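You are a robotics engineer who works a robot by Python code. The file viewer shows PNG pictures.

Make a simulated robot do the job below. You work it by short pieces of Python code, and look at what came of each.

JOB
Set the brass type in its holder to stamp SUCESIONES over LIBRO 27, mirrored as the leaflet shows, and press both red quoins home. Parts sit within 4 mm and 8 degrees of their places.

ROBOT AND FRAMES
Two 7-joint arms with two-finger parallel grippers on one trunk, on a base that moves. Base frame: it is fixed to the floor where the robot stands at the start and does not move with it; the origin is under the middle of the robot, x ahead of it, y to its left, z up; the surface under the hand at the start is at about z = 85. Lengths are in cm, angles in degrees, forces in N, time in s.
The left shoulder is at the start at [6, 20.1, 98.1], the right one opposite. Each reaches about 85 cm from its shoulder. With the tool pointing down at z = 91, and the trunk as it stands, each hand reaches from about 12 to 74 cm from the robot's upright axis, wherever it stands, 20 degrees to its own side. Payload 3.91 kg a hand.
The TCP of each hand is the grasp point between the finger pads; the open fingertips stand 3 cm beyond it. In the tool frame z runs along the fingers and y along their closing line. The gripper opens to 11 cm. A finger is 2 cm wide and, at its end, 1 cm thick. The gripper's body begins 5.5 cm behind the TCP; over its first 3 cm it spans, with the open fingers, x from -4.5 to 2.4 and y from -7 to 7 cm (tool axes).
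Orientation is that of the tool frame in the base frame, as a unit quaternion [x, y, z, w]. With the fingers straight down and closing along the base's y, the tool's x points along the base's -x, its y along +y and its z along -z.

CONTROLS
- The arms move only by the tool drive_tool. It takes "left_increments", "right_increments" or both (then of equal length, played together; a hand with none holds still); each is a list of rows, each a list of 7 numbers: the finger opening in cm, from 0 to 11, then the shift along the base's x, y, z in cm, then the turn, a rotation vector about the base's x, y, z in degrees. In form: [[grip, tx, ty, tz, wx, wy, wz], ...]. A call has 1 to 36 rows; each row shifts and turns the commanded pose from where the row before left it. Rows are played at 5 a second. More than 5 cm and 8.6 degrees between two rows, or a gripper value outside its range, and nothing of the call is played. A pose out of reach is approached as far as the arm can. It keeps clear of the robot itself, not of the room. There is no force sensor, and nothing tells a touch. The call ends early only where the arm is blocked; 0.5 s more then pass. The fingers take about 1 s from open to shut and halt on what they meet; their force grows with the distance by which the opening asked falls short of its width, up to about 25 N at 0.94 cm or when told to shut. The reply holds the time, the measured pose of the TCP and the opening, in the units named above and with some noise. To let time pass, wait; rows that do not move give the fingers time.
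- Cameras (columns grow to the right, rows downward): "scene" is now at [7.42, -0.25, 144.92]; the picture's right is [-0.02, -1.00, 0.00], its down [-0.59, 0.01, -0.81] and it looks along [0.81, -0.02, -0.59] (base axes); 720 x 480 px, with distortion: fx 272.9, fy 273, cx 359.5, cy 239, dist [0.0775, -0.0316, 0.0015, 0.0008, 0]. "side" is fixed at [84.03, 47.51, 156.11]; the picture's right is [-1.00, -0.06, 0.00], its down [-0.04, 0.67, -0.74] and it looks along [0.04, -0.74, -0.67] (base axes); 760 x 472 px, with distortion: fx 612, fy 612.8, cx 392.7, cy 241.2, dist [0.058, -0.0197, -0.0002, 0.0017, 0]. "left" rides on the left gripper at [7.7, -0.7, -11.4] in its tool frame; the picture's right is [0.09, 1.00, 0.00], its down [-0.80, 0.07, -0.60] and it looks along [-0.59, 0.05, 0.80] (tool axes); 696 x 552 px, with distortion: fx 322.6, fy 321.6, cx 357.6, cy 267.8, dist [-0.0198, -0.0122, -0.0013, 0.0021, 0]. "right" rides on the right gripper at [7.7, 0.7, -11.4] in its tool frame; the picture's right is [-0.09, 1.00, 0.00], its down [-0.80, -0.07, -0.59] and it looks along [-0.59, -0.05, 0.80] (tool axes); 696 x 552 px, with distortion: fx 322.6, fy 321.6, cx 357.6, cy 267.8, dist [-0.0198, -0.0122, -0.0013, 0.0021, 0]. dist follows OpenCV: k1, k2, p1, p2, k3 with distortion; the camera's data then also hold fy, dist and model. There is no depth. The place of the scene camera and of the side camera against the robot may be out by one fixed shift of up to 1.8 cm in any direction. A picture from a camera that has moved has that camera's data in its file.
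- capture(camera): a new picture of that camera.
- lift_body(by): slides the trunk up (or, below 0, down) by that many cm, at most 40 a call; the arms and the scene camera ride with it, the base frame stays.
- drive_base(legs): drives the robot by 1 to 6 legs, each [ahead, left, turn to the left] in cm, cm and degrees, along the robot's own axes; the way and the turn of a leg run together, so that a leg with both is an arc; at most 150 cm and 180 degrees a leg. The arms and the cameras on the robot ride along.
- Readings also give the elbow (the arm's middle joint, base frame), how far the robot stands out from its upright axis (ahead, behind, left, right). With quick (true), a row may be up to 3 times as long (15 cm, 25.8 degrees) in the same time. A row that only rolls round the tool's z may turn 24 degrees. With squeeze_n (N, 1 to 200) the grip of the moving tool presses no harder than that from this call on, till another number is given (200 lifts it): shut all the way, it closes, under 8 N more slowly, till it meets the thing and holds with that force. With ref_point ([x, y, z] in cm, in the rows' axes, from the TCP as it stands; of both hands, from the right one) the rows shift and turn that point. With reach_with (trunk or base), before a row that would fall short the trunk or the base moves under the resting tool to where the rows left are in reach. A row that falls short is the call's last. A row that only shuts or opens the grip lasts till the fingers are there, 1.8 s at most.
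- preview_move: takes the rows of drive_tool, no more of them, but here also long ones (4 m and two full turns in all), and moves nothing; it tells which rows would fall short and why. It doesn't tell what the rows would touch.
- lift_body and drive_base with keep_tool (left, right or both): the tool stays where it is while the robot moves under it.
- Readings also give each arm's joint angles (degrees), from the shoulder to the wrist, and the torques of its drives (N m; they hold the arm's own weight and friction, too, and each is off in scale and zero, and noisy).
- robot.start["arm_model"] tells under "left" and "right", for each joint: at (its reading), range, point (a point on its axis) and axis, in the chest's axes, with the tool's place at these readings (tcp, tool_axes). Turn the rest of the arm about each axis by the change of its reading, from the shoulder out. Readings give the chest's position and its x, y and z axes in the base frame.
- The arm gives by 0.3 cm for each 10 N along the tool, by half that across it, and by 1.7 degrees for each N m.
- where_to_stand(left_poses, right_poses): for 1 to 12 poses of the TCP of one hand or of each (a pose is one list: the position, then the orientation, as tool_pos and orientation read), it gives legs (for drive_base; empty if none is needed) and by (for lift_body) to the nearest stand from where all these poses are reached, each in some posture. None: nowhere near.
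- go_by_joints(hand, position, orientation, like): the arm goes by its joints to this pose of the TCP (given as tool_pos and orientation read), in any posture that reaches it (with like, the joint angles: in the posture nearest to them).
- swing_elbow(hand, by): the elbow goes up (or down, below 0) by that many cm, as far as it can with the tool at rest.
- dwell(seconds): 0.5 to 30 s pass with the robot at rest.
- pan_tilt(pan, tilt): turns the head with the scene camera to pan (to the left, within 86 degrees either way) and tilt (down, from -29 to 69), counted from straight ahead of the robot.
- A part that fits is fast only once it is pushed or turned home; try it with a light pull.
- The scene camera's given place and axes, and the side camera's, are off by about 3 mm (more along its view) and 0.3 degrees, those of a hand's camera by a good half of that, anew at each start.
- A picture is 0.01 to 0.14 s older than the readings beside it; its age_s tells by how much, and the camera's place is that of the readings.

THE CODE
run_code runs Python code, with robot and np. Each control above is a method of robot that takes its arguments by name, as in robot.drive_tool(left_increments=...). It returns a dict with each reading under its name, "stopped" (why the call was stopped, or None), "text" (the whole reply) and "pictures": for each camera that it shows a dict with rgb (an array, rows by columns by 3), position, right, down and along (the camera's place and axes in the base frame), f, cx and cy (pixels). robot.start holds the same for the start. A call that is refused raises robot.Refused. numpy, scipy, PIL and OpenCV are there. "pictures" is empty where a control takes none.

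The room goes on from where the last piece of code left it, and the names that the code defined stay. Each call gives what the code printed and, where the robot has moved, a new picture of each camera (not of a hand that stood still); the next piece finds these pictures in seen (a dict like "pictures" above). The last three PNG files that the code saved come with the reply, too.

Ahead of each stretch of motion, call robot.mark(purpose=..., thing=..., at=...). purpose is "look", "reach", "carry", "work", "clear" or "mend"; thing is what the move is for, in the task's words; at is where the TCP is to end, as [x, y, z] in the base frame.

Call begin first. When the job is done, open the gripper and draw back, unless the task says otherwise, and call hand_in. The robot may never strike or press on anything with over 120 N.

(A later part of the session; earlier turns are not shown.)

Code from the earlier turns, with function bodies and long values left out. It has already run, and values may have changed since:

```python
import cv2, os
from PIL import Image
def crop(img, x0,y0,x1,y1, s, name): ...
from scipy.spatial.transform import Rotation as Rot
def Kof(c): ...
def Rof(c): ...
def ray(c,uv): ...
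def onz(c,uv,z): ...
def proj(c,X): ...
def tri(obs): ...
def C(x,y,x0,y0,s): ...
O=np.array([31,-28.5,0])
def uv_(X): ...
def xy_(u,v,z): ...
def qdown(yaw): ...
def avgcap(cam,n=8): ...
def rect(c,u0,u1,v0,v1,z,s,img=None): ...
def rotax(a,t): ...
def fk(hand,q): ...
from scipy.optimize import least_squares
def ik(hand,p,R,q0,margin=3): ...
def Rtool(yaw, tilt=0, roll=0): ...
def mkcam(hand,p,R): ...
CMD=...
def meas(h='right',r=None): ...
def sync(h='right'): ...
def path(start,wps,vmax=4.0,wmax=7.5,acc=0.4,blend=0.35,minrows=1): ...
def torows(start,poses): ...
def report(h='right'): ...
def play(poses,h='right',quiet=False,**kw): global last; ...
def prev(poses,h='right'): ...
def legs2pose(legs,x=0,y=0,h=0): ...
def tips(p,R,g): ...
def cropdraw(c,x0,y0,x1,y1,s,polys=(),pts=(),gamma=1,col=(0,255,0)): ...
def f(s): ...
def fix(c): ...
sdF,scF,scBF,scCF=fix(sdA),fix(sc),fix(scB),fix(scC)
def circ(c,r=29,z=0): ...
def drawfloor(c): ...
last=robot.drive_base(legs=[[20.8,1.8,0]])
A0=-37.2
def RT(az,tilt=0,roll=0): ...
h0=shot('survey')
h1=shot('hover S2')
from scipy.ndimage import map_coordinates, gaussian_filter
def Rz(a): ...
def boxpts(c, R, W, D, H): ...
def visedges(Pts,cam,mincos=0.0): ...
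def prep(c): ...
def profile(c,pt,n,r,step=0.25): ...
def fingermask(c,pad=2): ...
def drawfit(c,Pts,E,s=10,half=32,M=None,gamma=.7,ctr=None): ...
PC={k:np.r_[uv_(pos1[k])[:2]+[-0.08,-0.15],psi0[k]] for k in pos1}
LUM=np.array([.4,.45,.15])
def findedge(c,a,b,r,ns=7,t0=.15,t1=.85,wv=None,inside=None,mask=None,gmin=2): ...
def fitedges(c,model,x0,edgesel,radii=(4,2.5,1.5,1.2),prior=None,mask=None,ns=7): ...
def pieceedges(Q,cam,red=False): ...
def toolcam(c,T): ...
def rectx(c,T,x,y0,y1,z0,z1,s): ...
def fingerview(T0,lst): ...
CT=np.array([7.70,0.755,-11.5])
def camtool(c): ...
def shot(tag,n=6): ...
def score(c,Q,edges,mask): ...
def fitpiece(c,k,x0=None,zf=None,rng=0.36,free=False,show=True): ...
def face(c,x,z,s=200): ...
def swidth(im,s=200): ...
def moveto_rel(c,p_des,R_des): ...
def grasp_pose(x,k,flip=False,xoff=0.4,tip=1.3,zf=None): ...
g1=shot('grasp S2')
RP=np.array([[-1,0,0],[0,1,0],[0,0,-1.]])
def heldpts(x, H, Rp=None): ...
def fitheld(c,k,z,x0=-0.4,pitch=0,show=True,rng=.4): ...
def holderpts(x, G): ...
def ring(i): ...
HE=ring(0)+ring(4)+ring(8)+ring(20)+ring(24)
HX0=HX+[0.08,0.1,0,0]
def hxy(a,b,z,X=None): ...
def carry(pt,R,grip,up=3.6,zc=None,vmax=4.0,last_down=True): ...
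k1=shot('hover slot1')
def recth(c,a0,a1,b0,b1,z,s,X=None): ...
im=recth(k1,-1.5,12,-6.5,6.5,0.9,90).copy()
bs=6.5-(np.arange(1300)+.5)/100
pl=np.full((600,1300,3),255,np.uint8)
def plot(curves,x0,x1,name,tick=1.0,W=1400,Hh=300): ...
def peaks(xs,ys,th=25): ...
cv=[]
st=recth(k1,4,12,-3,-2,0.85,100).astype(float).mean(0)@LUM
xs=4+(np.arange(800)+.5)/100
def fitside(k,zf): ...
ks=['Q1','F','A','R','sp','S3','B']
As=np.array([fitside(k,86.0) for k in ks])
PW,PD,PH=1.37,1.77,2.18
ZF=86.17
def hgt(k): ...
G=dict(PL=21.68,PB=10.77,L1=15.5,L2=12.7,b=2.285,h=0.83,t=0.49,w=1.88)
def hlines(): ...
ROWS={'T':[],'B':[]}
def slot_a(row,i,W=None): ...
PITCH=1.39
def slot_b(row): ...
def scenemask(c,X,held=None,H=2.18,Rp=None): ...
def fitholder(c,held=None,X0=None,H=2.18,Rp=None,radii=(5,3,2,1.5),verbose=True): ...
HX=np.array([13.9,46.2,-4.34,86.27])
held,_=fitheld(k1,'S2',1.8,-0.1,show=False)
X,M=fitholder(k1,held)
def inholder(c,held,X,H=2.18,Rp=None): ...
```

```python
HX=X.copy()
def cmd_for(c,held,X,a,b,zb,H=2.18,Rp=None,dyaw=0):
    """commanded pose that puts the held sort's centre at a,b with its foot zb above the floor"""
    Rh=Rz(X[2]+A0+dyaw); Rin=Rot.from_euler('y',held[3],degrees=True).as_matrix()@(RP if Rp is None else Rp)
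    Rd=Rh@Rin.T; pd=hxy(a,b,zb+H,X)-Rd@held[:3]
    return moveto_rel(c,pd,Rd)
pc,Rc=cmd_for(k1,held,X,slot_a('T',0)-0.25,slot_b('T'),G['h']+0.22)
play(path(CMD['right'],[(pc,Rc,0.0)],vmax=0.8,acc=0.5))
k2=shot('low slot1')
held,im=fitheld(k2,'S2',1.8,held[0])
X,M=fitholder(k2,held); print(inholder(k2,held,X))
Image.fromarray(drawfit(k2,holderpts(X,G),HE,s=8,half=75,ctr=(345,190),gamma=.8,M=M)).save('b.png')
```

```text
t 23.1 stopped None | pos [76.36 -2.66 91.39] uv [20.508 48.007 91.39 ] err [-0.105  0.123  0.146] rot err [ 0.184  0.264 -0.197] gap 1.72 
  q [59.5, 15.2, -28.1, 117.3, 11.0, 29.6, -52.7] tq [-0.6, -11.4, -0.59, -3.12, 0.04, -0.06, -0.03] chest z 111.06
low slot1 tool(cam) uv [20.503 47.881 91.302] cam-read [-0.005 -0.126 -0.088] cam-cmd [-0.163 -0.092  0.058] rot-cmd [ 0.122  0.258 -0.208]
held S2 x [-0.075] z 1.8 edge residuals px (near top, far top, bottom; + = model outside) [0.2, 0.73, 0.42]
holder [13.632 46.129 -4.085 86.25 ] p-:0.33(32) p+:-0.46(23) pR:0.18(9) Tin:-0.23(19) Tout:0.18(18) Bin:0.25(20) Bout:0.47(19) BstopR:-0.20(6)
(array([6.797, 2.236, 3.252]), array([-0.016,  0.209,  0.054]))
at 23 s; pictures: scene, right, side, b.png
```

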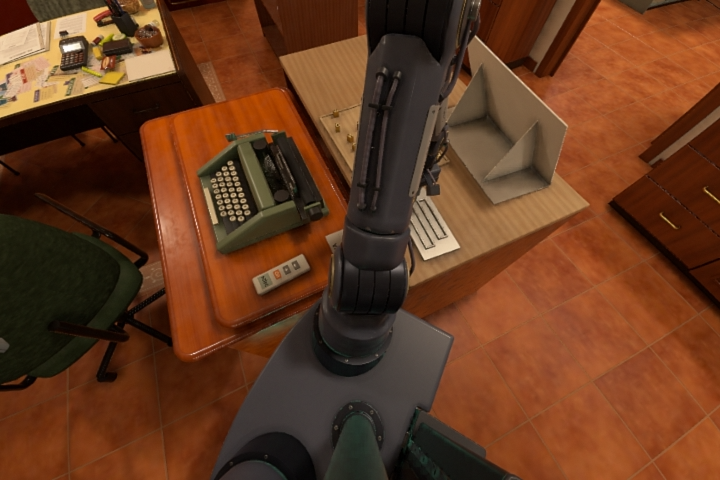

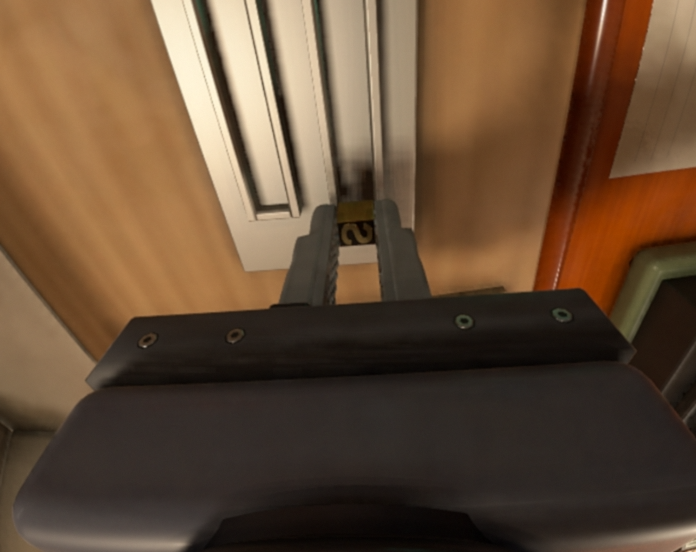

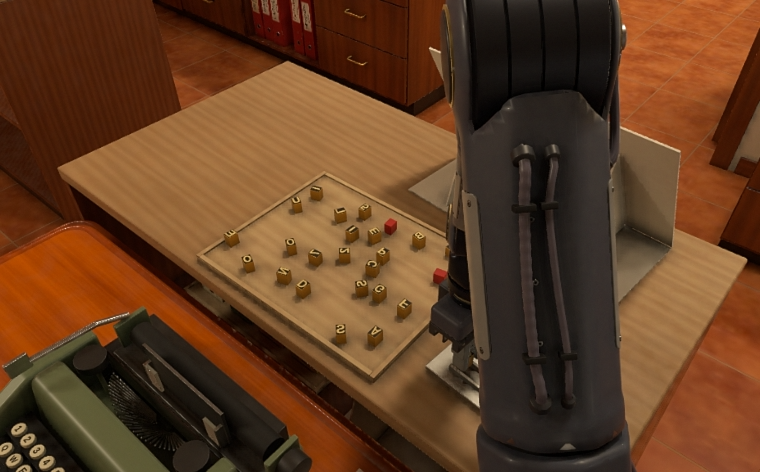

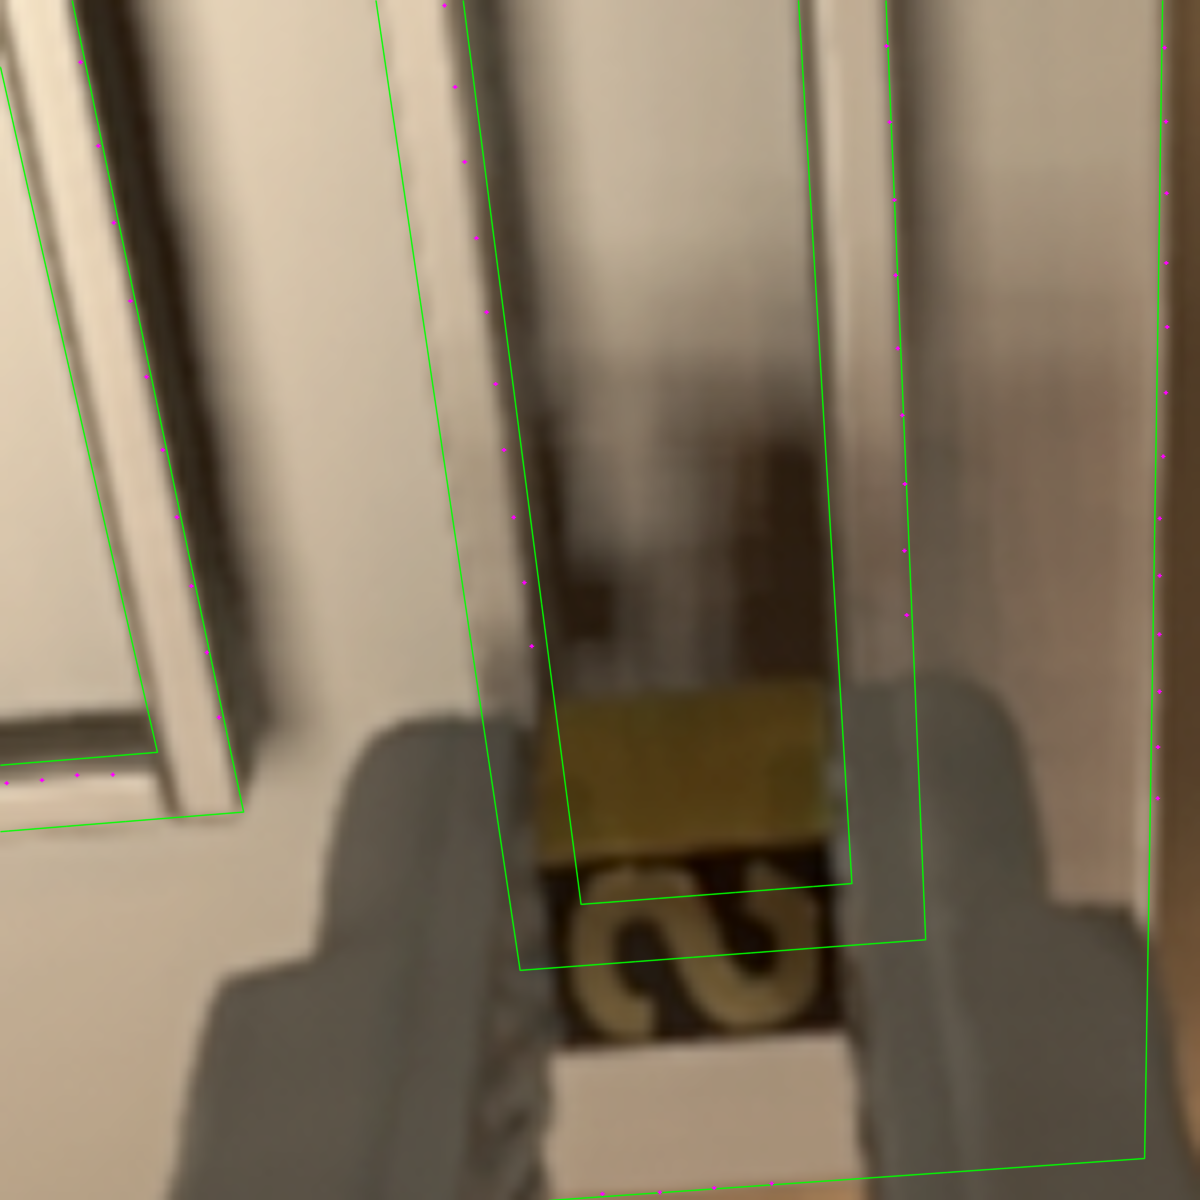

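```python
pa,Ra=cmd_for(k2,held,X,slot_a('T',0)-0.25,slot_b('T'),0.85)
pb,Rb_=cmd_for(k2,held,X,slot_a('T',0)-0.22,slot_b('T'),0.12)
pc,Rc=cmd_for(k2,held,X,slot_a('T',0)+0.04,slot_b('T'),0.04)
play([(pa,Ra,0.0),((pa+pb)/2,Ra,0.0),(pb,Ra,0.0),((pb+pc)/2,Ra,0.0),(pc,Rc,0.0)])
k3=shot('seated slot1')
held,im=fitheld(k3,'S2',1.8,held[0])
X,M=fitholder(k3,held); print(inholder(k3,held,X))
Image.fromarray(drawfit(k3,holderpts(X,G),HE,s=8,half=75,ctr=(345,190),gamma=.8,M=M)).save('b.png')
```

```text
t 24.4 stopped None | pos [76.59 -2.83 90.28] uv [20.794 48.011 90.28 ] err [-0.126  0.108  0.068] rot err [-0.065  0.083 -0.143] gap 1.72 
  q [60.7, 17.0, -26.8, 117.2, 12.9, 27.7, -54.2] tq [-1.38, -10.43, -0.93, -3.25, -0.04, -0.23, 0.03] chest z 111.07
seated slot1 tool(cam) uv [20.791 48.04  90.306] cam-read [-0.003  0.029  0.026] cam-cmd [-0.169  0.039  0.094] rot-cmd [ 0.014  0.197 -0.157]
held S2 x [-0.061] z 1.8 edge residuals px (near top, far top, bottom; + = model outside) [0.46, 0.47, 0.44]
holder [13.687 46.276 -4.015 86.26 ] p-:0.41(32) p+:-0.42(23) pR:0.29(9) Tin:-0.20(17) Tout:0.15(17) Bin:0.35(19) Bout:0.52(18) BstopR:-0.34(6)
(array([7.027, 2.256, 2.246]), array([-0.042, -0.117, -0.019]))
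at 24 s; pictures: scene, right, side, b.png
```

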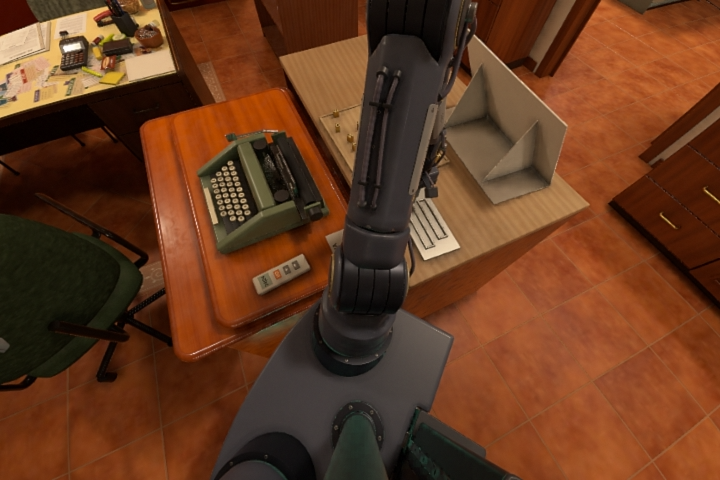

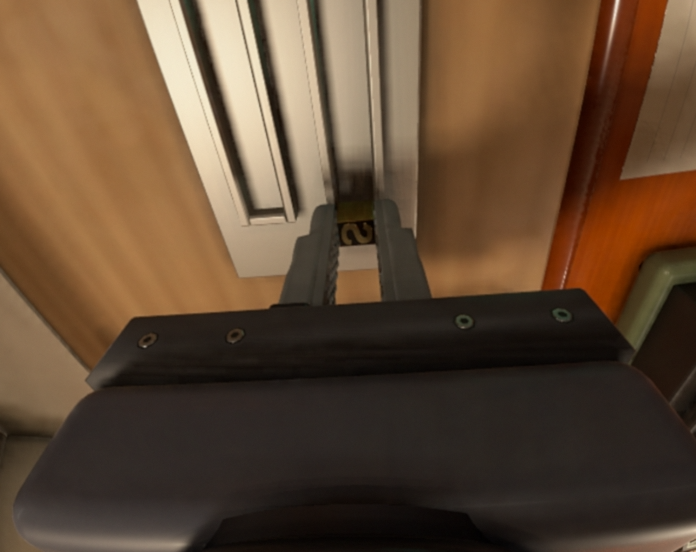

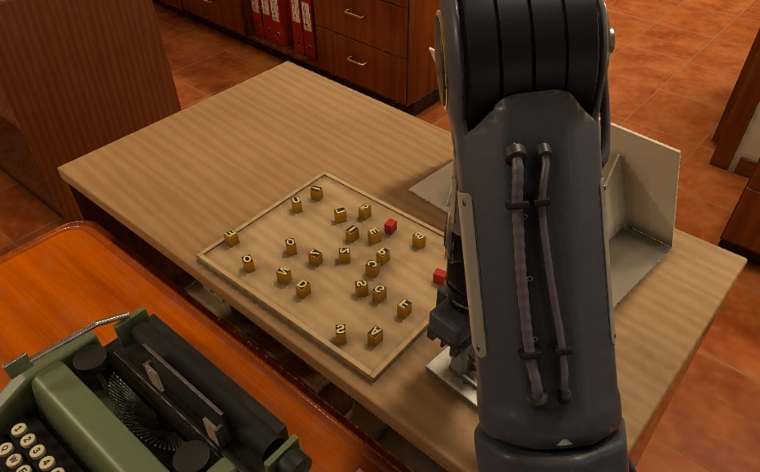

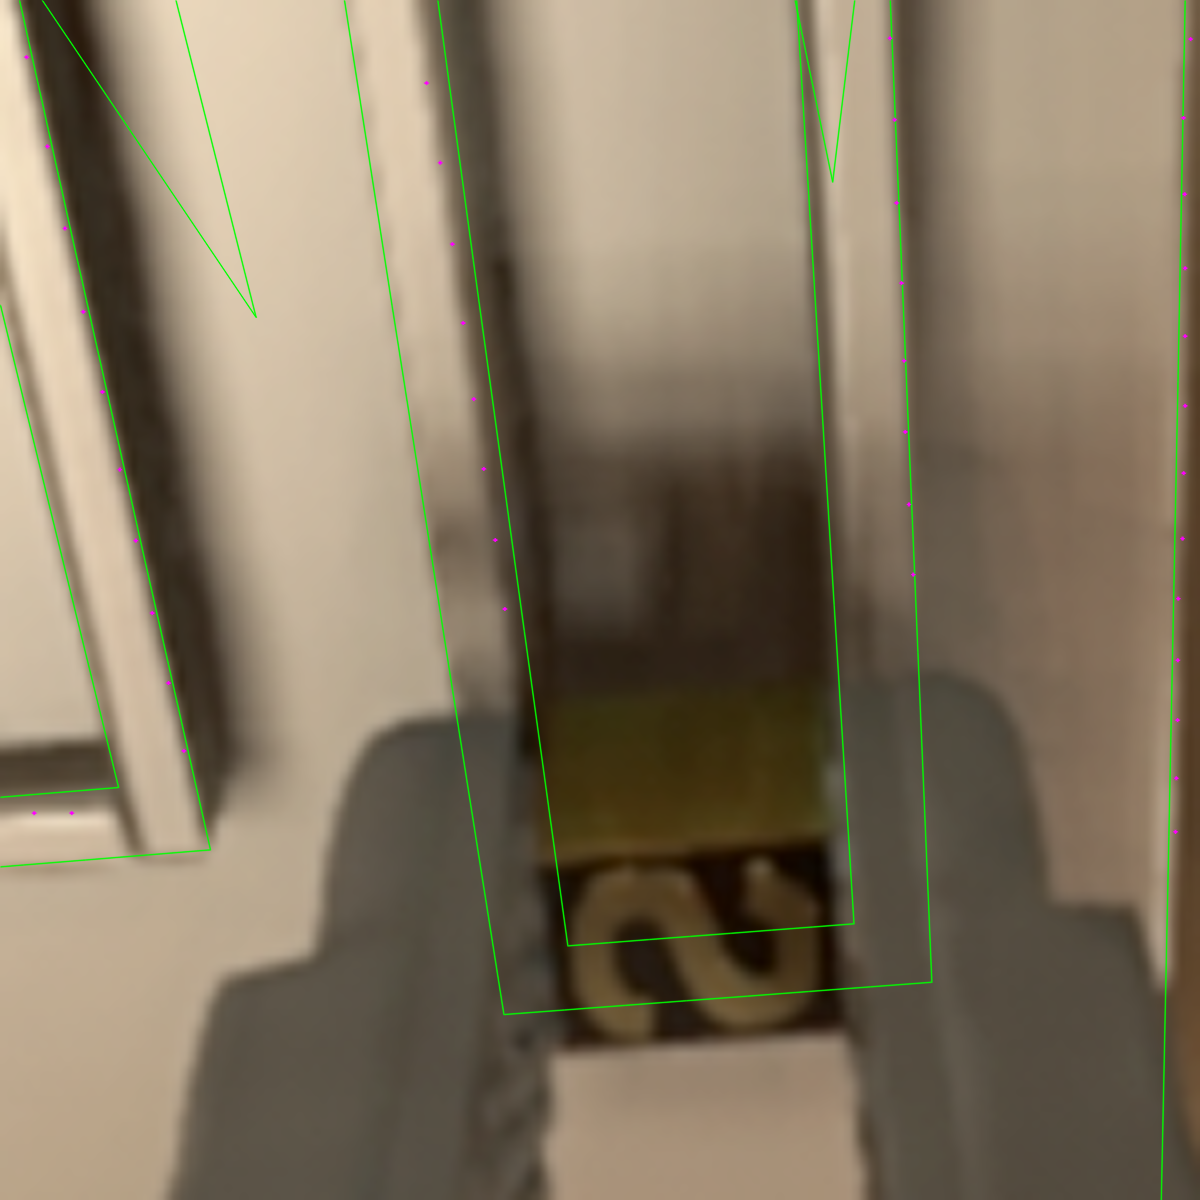

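```python
PC['U']=np.array([63.45,39.3,-118.]); PC['I1']=np.array([63.05,34.65,-67.]); PC['E2']=np.array([65.2,52.35,180.]); PC['N']=np.array([51.9,52.62,-64.]); PC['5?']=np.array([52.95,32.8,180.])
def hover_pose(x,az,tilt=0,fwd=0.0,tip=3.9,roll=0):
    """fingertip centre 'tip' above the tray floor, 'fwd' beyond the sort's centre in the look direction"""
    R=RT(az,tilt,roll); d=Rz(az+A0)[:,0]
    return xy_(x[0],x[1],ZF+tip)+fwd*d-3.0*R[:,2],R
ph,Rh_=hover_pose(PC['U'],-28,28,0.3,4.2)
OFF=xy_(-0.1,0.05,0.05)-O
p0,R0,_=CMD['right']
def leave(pt,R,grip,g0=2.4,up=4.2,vmax=4.4):
    p0,R0,_=CMD['right']; st=[p0,R0,g0]
    zc=max(p0[2]+up,pt[2]+0.8); w=[(np.r_[p0[:2],zc],R0,g0)]
    d=np.r_[p0[:2],zc]-np.r_[pt[:2],zc]
    if zc-pt[2]>0.6: w+=[(np.r_[pt[:2],zc]+d*min(.5,3.0/np.linalg.norm(d)),R,grip)]
    return [(p0,R0,g0)]+path(st,w+[(pt,R,grip)],vmax=vmax,acc=0.3,blend=0.3)
ps=leave(ph-OFF,Rh_,2.5); print(len(ps)); print(np.array([uv_(p[0]) for p in ps]))
r=prev(ps)
pg,Rg=hover_pose(PC['U'],-28,28,0.3,1.05); r=prev(ps+[(pg-OFF,Rg,2.5)])
```

```text
15
[[20.959 48.    90.212]
 [20.959 48.    91.426]
 [21.055 47.981 93.757]
 [23.986 47.402 94.412]
 [27.956 46.616 94.412]
 [31.926 45.831 94.412]
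 [35.896 45.046 94.412]
 [39.867 44.261 94.412]
 [43.837 43.476 94.412]
 [47.807 42.69  94.412]
 [51.777 41.905 94.412]
 [55.748 41.12  94.412]
 [59.31  40.415 94.361]
 [61.498 39.983 93.495]
 [62.571 39.77  92.969]]
every row is in reach
every row is in reach
at 24 s; pictures: scene, side
```

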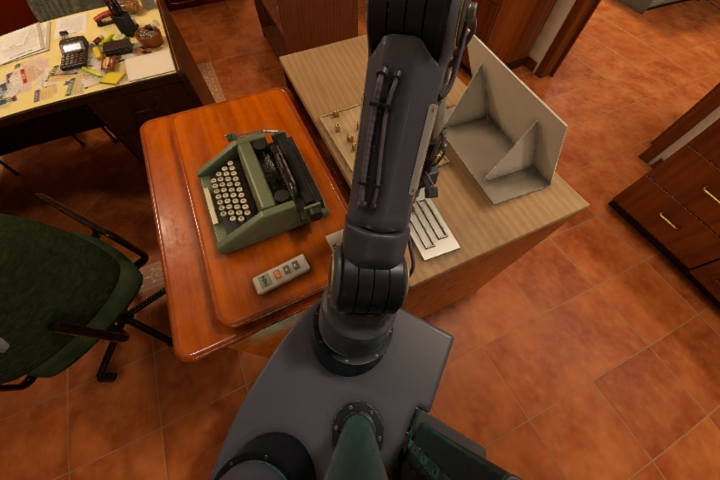

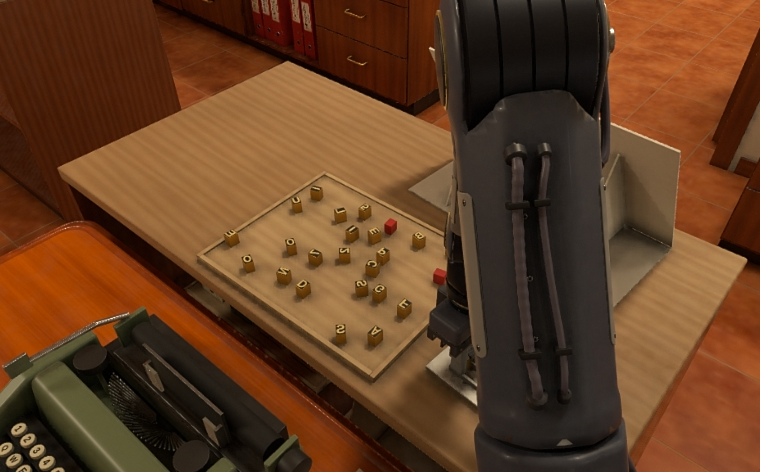

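```python
robot.mark(purpose='clear',thing='brass type S',at=[float(x) for x in p0+[0,0,4]])
play(ps[:1])
k4=shot('released slot1')
h_,im=fitheld(k4,'S2',1.85,held[0]); X,M=fitholder(k4,h_); print(inholder(k4,h_,X))
Image.fromarray(np.hstack([cropdraw(c,320,180,395,260,8,gamma=.55) for c in (k3,k4)])).save('a.png')
ROWS['T'].append('S2')
robot.mark(purpose='reach',thing='brass type U',at=[float(x) for x in pg])
play(ps[1:])
u1=shot('hover U')
x,rms,im=fitpiece(u1,'U',rng=.54); print(x,rms,x-PC['U'])
x2,rms,im2=fitpiece(u1,'I1',rng=.54); print(x2,rms,x2-PC['I1'])
Image.fromarray(np.hstack([im,im2])).save('b.png')
```

```text
t 25.6 stopped None | pos [76.64 -2.84 90.23] uv [20.84  48.033 90.23 ] err [-0.076  0.098  0.018] rot err [ 0.056  0.405 -0.143] gap 2.45 
  q [60.3, 17.2, -27.0, 117.1, 12.6, 27.9, -53.7] tq [-1.14, -11.83, -1.26, -3.28, -0.11, 0.1, 0.01] chest z 111.06
released slot1 tool(cam) uv [20.979 48.143 90.235] cam-read [0.139 0.11  0.005] cam-cmd [0.02  0.143 0.022] rot-cmd [ 0.187  0.356 -0.012]
held S2 x [-0.107] z 1.85 edge residuals px (near top, far top, bottom; + = model outside) [0.28, 0.35, 0.27]
holder [13.834 46.34  -3.894 86.225] p-:0.42(32) p+:-0.47(22) pR:0.29(10) Tin:-0.17(17) Tout:0.09(16) Bin:0.40(19) Bout:0.55(18) BstopR:-0.29(6)
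(array([7.109, 2.283, 2.16 ]), array([-0.016,  0.117,  0.005]))
t 28.8 stopped None | pos [104.71 -34.55  93.06] uv [62.37  39.746 93.06 ] err [-0.175  0.102  0.091] rot err [-0.083  0.046  0.094] gap 2.45 
  q [55.7, 60.1, -30.2, 27.8, 20.7, 48.5, -4.3] tq [-4.37, -22.13, -1.03, -6.52, 0.1, -0.61, -0.05] chest z 111.06
hover U tool(cam) uv [62.375 39.689 93.114] cam-read [ 0.005 -0.057  0.054] cam-cmd [-0.197 -0.081  0.145] rot-cmd [ 0.042  0.111 -0.045]
[  62.942   39.48  -116.504] 0.36014937947570963 [-0.508  0.18   1.496]
[ 62.691  34.855 -70.857] 0.4279515923547784 [-0.359  0.205 -3.857]
at 29 s; pictures: scene, right, side, a.png, b.png
```

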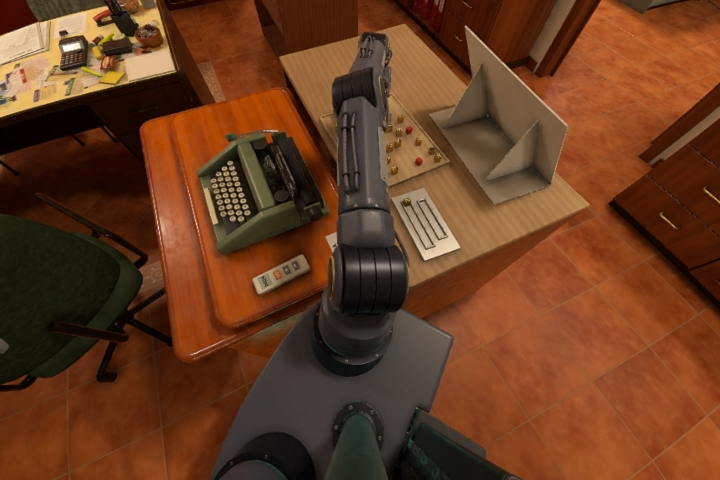

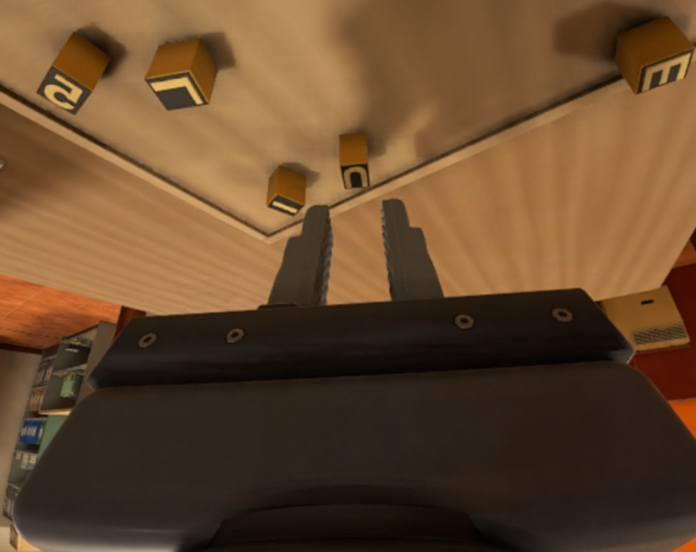

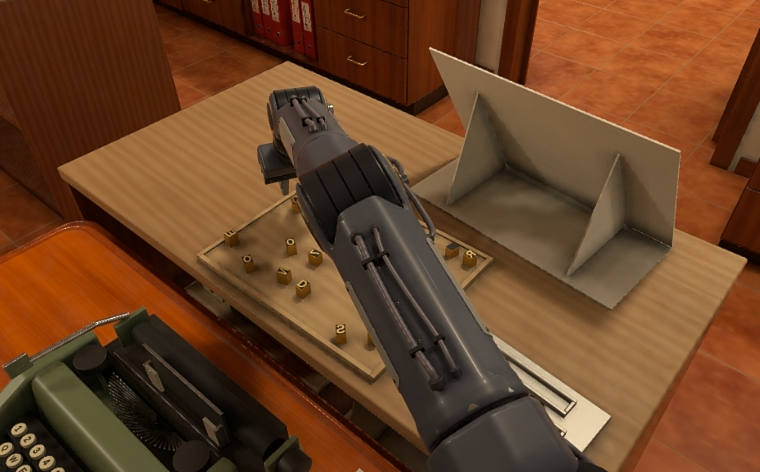

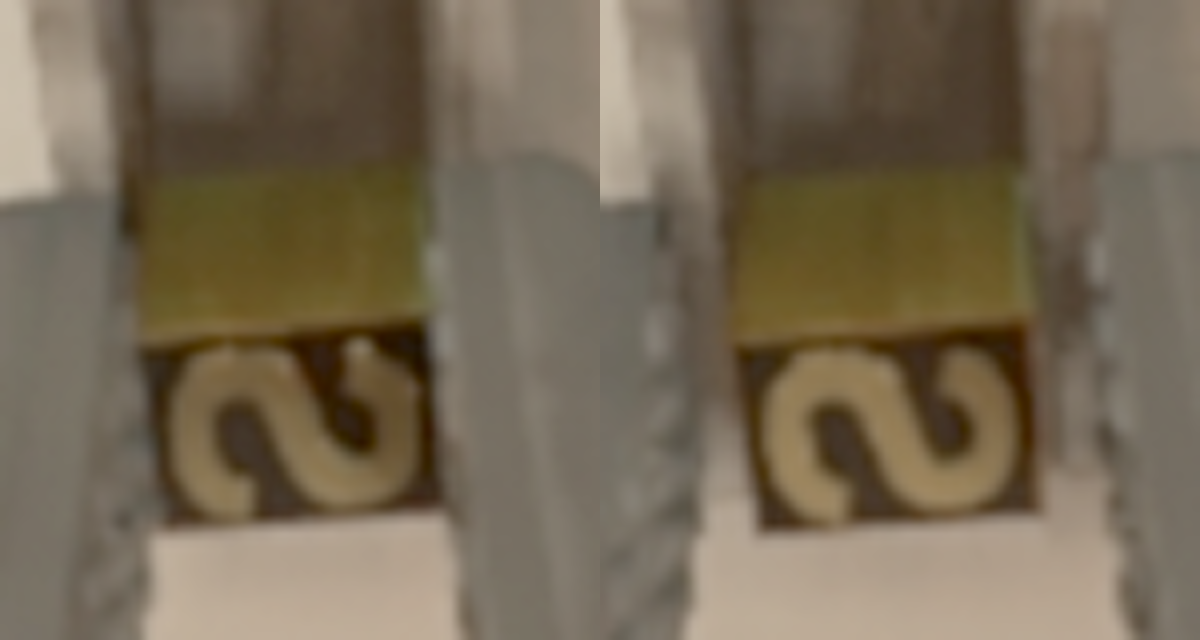

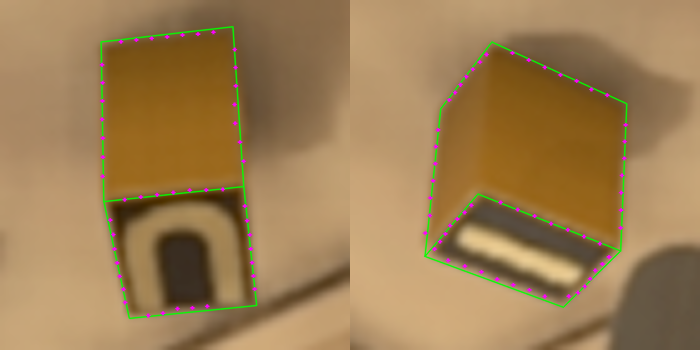

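```python
def scalecheck(c,ks,zf=None):
    zf=ZF if zf is None else zf
    As=np.array([fitside(k,86.0) for k in ks]); fs=[fitpiece(c,k,rng=.6,zf=zf) for k in ks]; Bs=np.array([f[0][:2] for f in fs])
    a=As-As.mean(0); b=Bs-Bs.mean(0); za=a[:,0]+1j*a[:,1]; zb=b[:,0]+1j*b[:,1]; m=(zb*za.conj()).sum()/(abs(za)**2).sum(); d=c['position'][2]-zf-1.5
    print(c['tag'],'scale',abs(m),'rot',np.degrees(np.angle(m)),'res',np.abs(zb-m*za).round(2),'floor z',c['position'][2]-1.5-d/abs(m),'shift',(Bs-As).mean(0))
    for k,f,a in zip(ks,fs,As): print(' ',k,f[0],round(f[1],2),a)
    return np.hstack([f[2] for f in fs])
Image.fromarray(scalecheck(u1,['U','I1','L','5?','E2'])).save('a.png')
```

```text
hover U scale 0.9938998078233089 rot -0.018903177128731876 res [0.01 0.03 0.01 0.02 0.02] floor z 86.09634840499606 shift [-0.363 -0.036]
  U [  62.942   39.48  -116.504] 0.36 [63.315 39.523]
  I1 [ 62.691  34.855 -70.857] 0.43 [63.073 34.895]
  L [ 55.177  36.534 154.491] 0.51 [55.506 36.543]
  5? [ 52.611  33.129 181.393] 0.37 [52.934 33.105]
  E2 [ 64.648  52.332 177.179] 0.41 [65.055 52.443]
at 29 s; pictures: a.png
```

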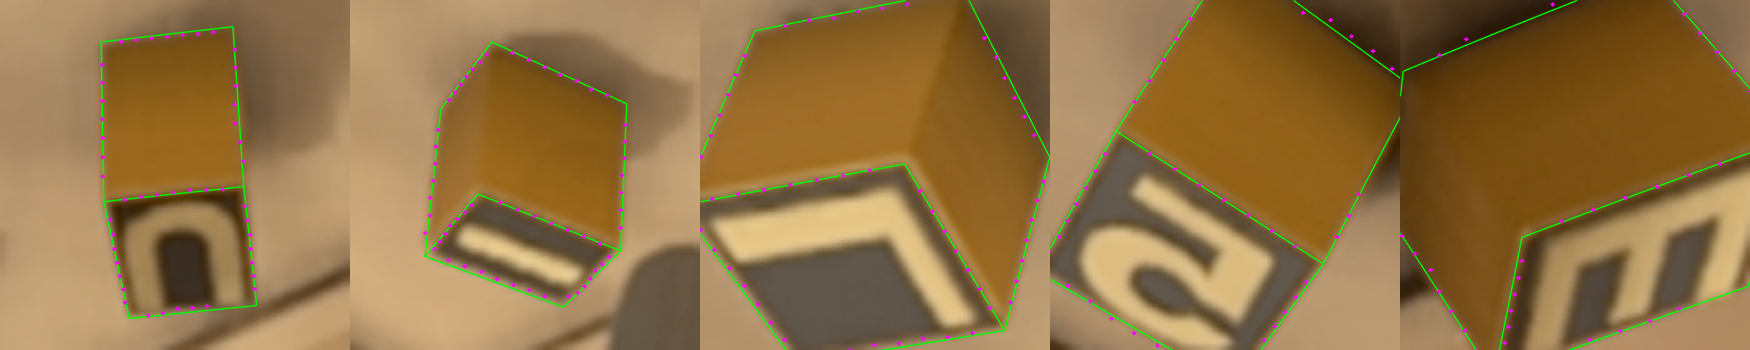

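```python
ZF=86.13
for k in ('U','I1','L','5?','E2'): PC[k]=fitpiece(u1,k,rng=.6,show=False)[0]
x=PC['U']; az=x[2]+90
pg,Rg=hover_pose(x,az,28,0.3,1.05); pc,Rc=moveto_rel(u1,pg,Rg)
ps=path(CMD['right'],[(pc+[0,0,1.8],Rc,2.45),(pc,Rc,2.45)],vmax=1.2,acc=0.5)
play(ps+[(pc,Rc,0.0)])
u2=shot('grasp U')
assert 1.2<last['right_finger_gap']<1.5
spot=np.array([42.5,52.0]); az2=29
pd,Rd=hover_pose(spot,az2,28,0.3,1.05); pd=pd+(pc-pg)+[0,0,0.03]
robot.mark(purpose='carry',thing='brass type U',at=[float(a) for a in pd])
ps=path(CMD['right'],[(pc+[0,0,3.9],Rc,0.0),(pd+[0,0,3.9],Rd,0.0),(pd+[0,0,0.35],Rd,0.0)],vmax=4.0,acc=0.3,blend=0.28)+[(pd+[0,0,0.1],Rd,0.0),(pd,Rd,0.0)]
print(np.array([uv_(p[0]) for p in ps]))
play(ps)
u3=shot('set U')
Image.fromarray(np.hstack([cropdraw(c,310,160,400,260,7,gamma=.6) for c in (u2,u3)])).save('a.png')
```

```text
t 31.6 stopped None | pos [104.61 -34.16  89.76] uv [62.055 39.996 89.76 ] err [-0.124  0.047  0.076] rot err [-0.065  0.333 -0.401] gap 1.33 
  q [56.1, 62.0, -28.8, 29.9, 21.1, 44.4, -6.6] tq [-3.67, -20.85, -1.28, -6.1, 0.0, -0.35, -0.02] chest z 111.06
grasp U tool(cam) uv [62.099 40.074 89.761] cam-read [0.045 0.078 0.001] cam-cmd [-0.082  0.04   0.077] rot-cmd [ 0.04   0.355 -0.255]
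[[62.181 40.034 90.84 ]
 [62.112 40.073 93.053]
 [60.078 41.217 93.587]
 [57.41  42.719 93.591]
 [54.743 44.22  93.594]
 [52.075 45.721 93.598]
 [49.408 47.222 93.602]
 [46.74  48.723 93.606]
 [44.073 50.224 93.61 ]
 [41.873 51.462 93.323]
 [41.727 51.544 91.22 ]
 [41.727 51.544 90.064]
 [41.727 51.544 89.814]
 [41.727 51.544 89.714]]
t 34.6 stopped None | pos [ 95.38 -12.6   89.77] uv [41.667 51.589 89.77 ] err [-0.02   0.072  0.056] rot err [-0.106  0.158 -0.339] gap 1.33 
  q [79.4, 30.4, 9.1, 94.7, 33.1, 28.1, -94.7] tq [-1.95, -15.51, 1.38, -3.9, 0.25, -0.03, 0.01] chest z 110.99
set U tool(cam) uv [41.794 51.486 89.654] cam-read [ 0.127 -0.103 -0.116] cam-cmd [ 0.067 -0.058 -0.06 ] rot-cmd [-0.047  0.093 -0.366]
at 35 s; pictures: scene, right, side, a.png
```

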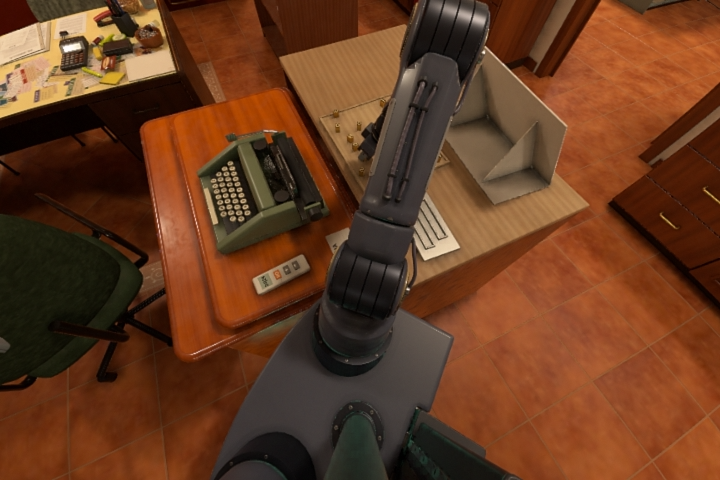

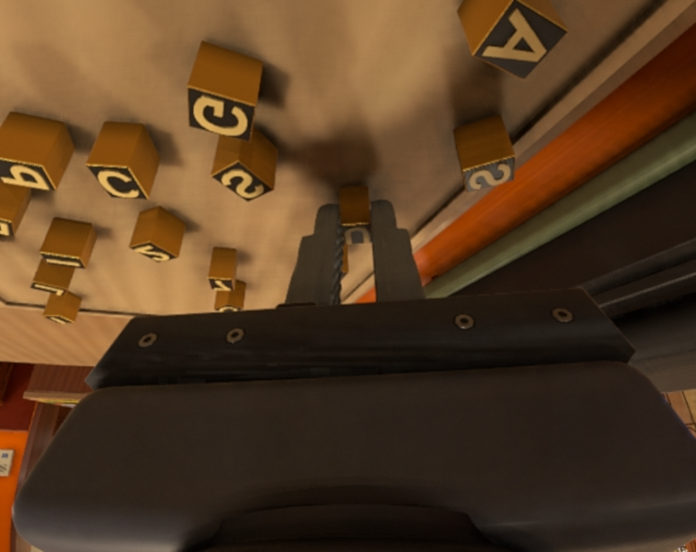

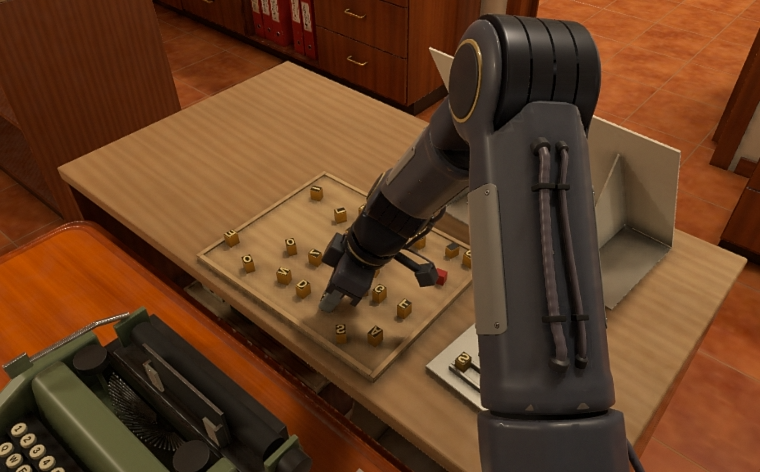

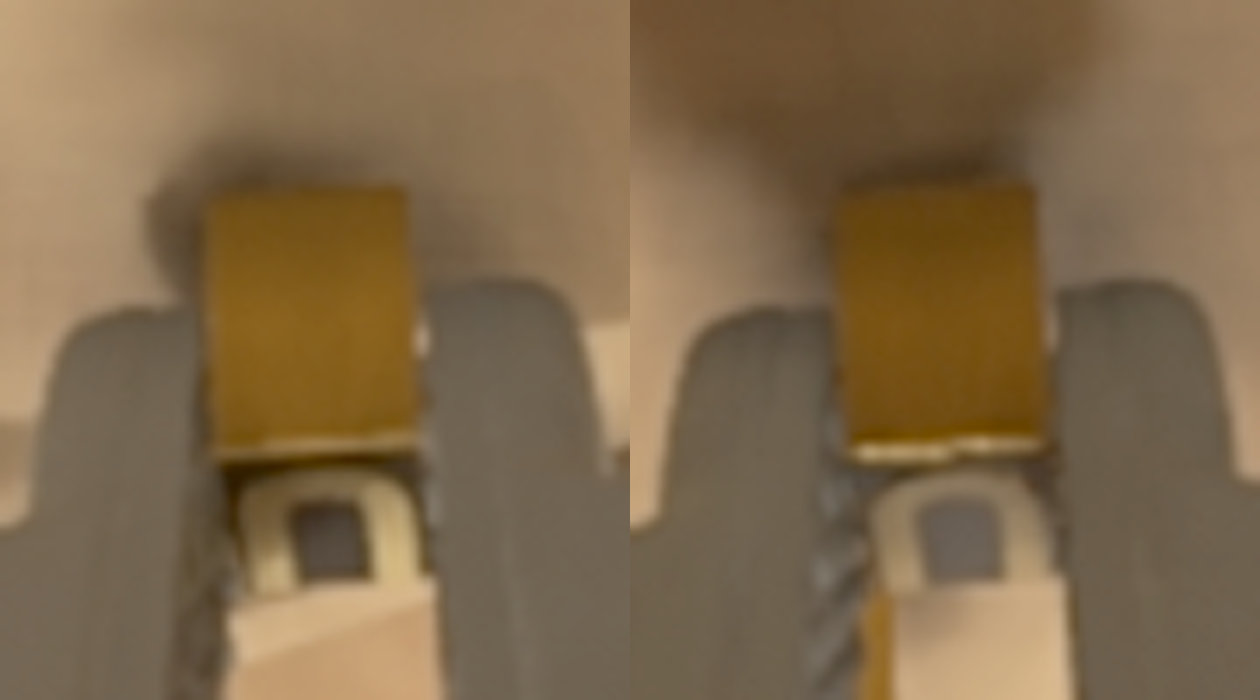

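```python
PC['U']=np.array([42.5,52.0,az2-90.])
OFF=xy_(-0.05,0.03,0.07)-O
ph,Rh_=hover_pose(PC['U'],PC['U'][2],0,-0.4,3.9); p0,R0,_=CMD['right']
robot.mark(purpose='reach',thing='brass type U',at=[float(a) for a in ph-[0,0,2.6]])
ps=[(p0,R0,2.4)]+path([p0,R0,2.4],[(p0+[0,0,3.2],R0,2.4),(ph-OFF,Rh_,2.8)],vmax=2.0,wmax=8.2,acc=0.5,blend=0.2)
play(ps)
c=shot('hover U2')
x,rms,im=fitpiece(c,'U',rng=.54); print(x,rms,x-PC['U']); PC['U']=x
Image.fromarray(np.hstack([im,scalecheck(c,['S1','G','C','D','2'])])).save('a.png')
```

```text
t 38.4 stopped None | pos [ 96.28 -12.37  92.94] uv [42.245 52.316 92.94 ] err [-0.09   0.064 -0.02 ] rot err [ 0.162 -0.012 -0.075] gap 2.73 
  q [33.3, 36.5, -42.1, 81.3, 19.5, 52.4, 23.3] tq [-2.88, -15.39, -1.74, -4.67, 0.0, -0.05, -0.05] chest z 111.08
hover U2 tool(cam) uv [42.258 52.449 92.964] cam-read [0.013 0.133 0.024] cam-cmd [-0.098  0.129  0.004] rot-cmd [0.365 0.06  0.064]
[ 42.565  52.434 -61.551] 0.32701184332314226 [ 0.065  0.434 -0.551]
Traceback (most recent call last):
  File "code40", line 10, in <module>
    Image.fromarray(np.hstack([im,scalecheck(c,['S1','G','C','D','2'])])).save('a.png')
                                  ~~~~~~~~~~^^^^^^^^^^^^^^^^^^^^^^^^^^
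  File "code38", line 4, in scalecheck
    As=np.array([fitside(k,86.0) for k in ks]); fs=[fitpiece(c,k,rng=.6,zf=zf) for k in ks]; Bs=np.array([f[0][:2] for f in fs])
                                                    ~~~~~~~~^^^^^^^^^^^^^^^^^^
  File "code27", line 33, in fitpiece
    else: x,rms,M=fitedges(c,model,x1,sel,mask=mk,radii=(1.5,1.2,1.0))
                  ~~~~~~~~^^^^^^^^^^^^^^^^^^^^^^^^^^^^^^^^^^^^^^^^^^^^
  File "code24", line 28, in fitedges
    M=np.array(M); i0=M[:,0].astype(int); i1=M[:,1].astype(int)
                      ~^^^^^
IndexError: too many indices for array: array is 1-dimensional, but 2 were indexed
at 38 s; pictures: scene, right, side
```

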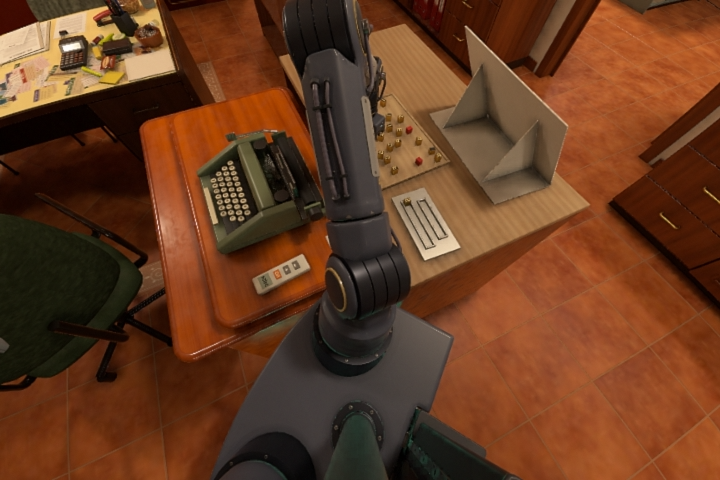

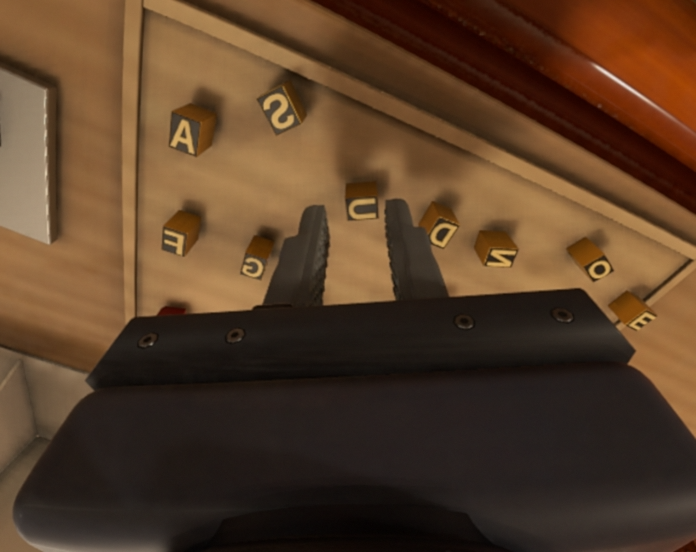

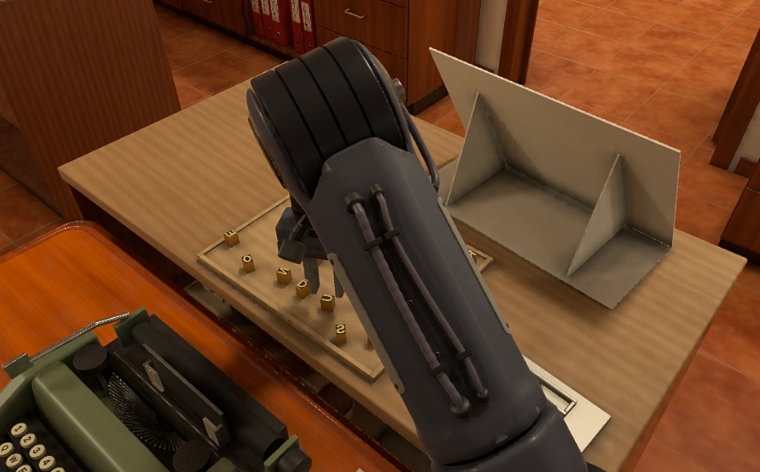

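```python
MAP={k:fitside(k,86.0) for k in PC if k not in('U','S2')}
GONE={'S2'}
def visible(c,k,x=None):
    x=PC[k] if x is None else x
    Q=boxpts(xy_(x[0],x[1],ZF+hgt(k)),Rz(x[2]+A0),PW,PD,hgt(k)); Y=(Q-c['position'])@Rof(c)
    if (Y[:,2]<2).any() or (np.abs(Y[:,0]/Y[:,2])>1.1).any() or (np.abs(Y[:,1]/Y[:,2])>.85).any(): return False
    q=proj(c,Q)
    if q.min()<6 or q[:,0].max()>690 or q[:,1].max()>540: return False
    if 'fm' not in c: c['fm']=fingermask(c)
    return not c['fm'][q[:,1].round().astype(int),q[:,0].round().astype(int)].any()
def floorz(c,skip=(),update=True):
    ks=[k for k in MAP if k not in GONE and k not in skip and visible(c,k)]
    ks=sorted(ks,key=lambda k:np.linalg.norm(xy_(*PC[k][:2],ZF)-c['position']))[:9]
    fs={}
    for k in ks:
        try: fs[k]=fitpiece(c,k,rng=.48,show=False)
        except Exception as e: pass
    ks=list(fs)
    while len(ks)>=2:
        As=np.array([MAP[k] for k in ks]); Bs=np.array([fs[k][0][:2] for k in ks])
        a=As-As.mean(0); b=Bs-Bs.mean(0); za=a[:,0]+1j*a[:,1]; zb=b[:,0]+1j*b[:,1]; m=(zb*za.conj()).sum()/(abs(za)**2).sum(); res=np.abs(zb-m*za)
        if res.max()>0.13 and len(ks)>2: print('  drop',ks[int(res.argmax())],res.max().round(2)); ks.pop(int(res.argmax())); continue
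        d=c['position'][2]-ZF-1.6; z=c['position'][2]-1.6-d/abs(m); sig=0.04*d/np.sqrt((abs(za)**2).sum())
        zf=(z/sig**2+ZF/.1**2)/(1/sig**2+1/.1**2)
        print('  floor z %.2f +-%.2f -> %.2f'%(z,sig,zf),ks,'res',res.round(2),'shift',(Bs-As).mean(0))
        if update:
            for k in ks: PC[k][2]=fs[k][0][2]; PC[k][:2]=.5*(PC[k][:2]+fs[k][0][:2])
        return zf
    print('  floor z: too few sorts in view'); return ZF
for s_ in (h1,g1): print(s_['tag'],floorz(s_,update=False))
zf=floorz(c); x,rms,im=fitpiece(c,'U',zf=zf); print(x,rms)
Image.fromarray(im).save('a.png')
```

```text
floor z 86.09 +-0.03 -> 86.09 ['F', 'Q1', 'A', 'S3', 'R', 'sp'] res [0.04 0.07 0.03 0.07 0.02 0.06] shift [-0.298 -0.134]
hover S2 86.08927063177227
  floor z 86.16 +-0.02 -> 86.15 ['F', 'A', 'Q1', 'S3', 'R', 'sp'] res [0.04 0.03 0.05 0.06 0.02 0.04] shift [-0.362 -0.196]
grasp S2 86.15488031043459
  floor z 86.08 +-0.04 -> 86.09 ['S3', 'A', 'N', 'F'] res [0.04 0.02 0.02 0.01] shift [-0.263  0.131]
[ 42.573  52.417 -61.529] 0.3298149592620492
at 38 s; pictures: a.png
```

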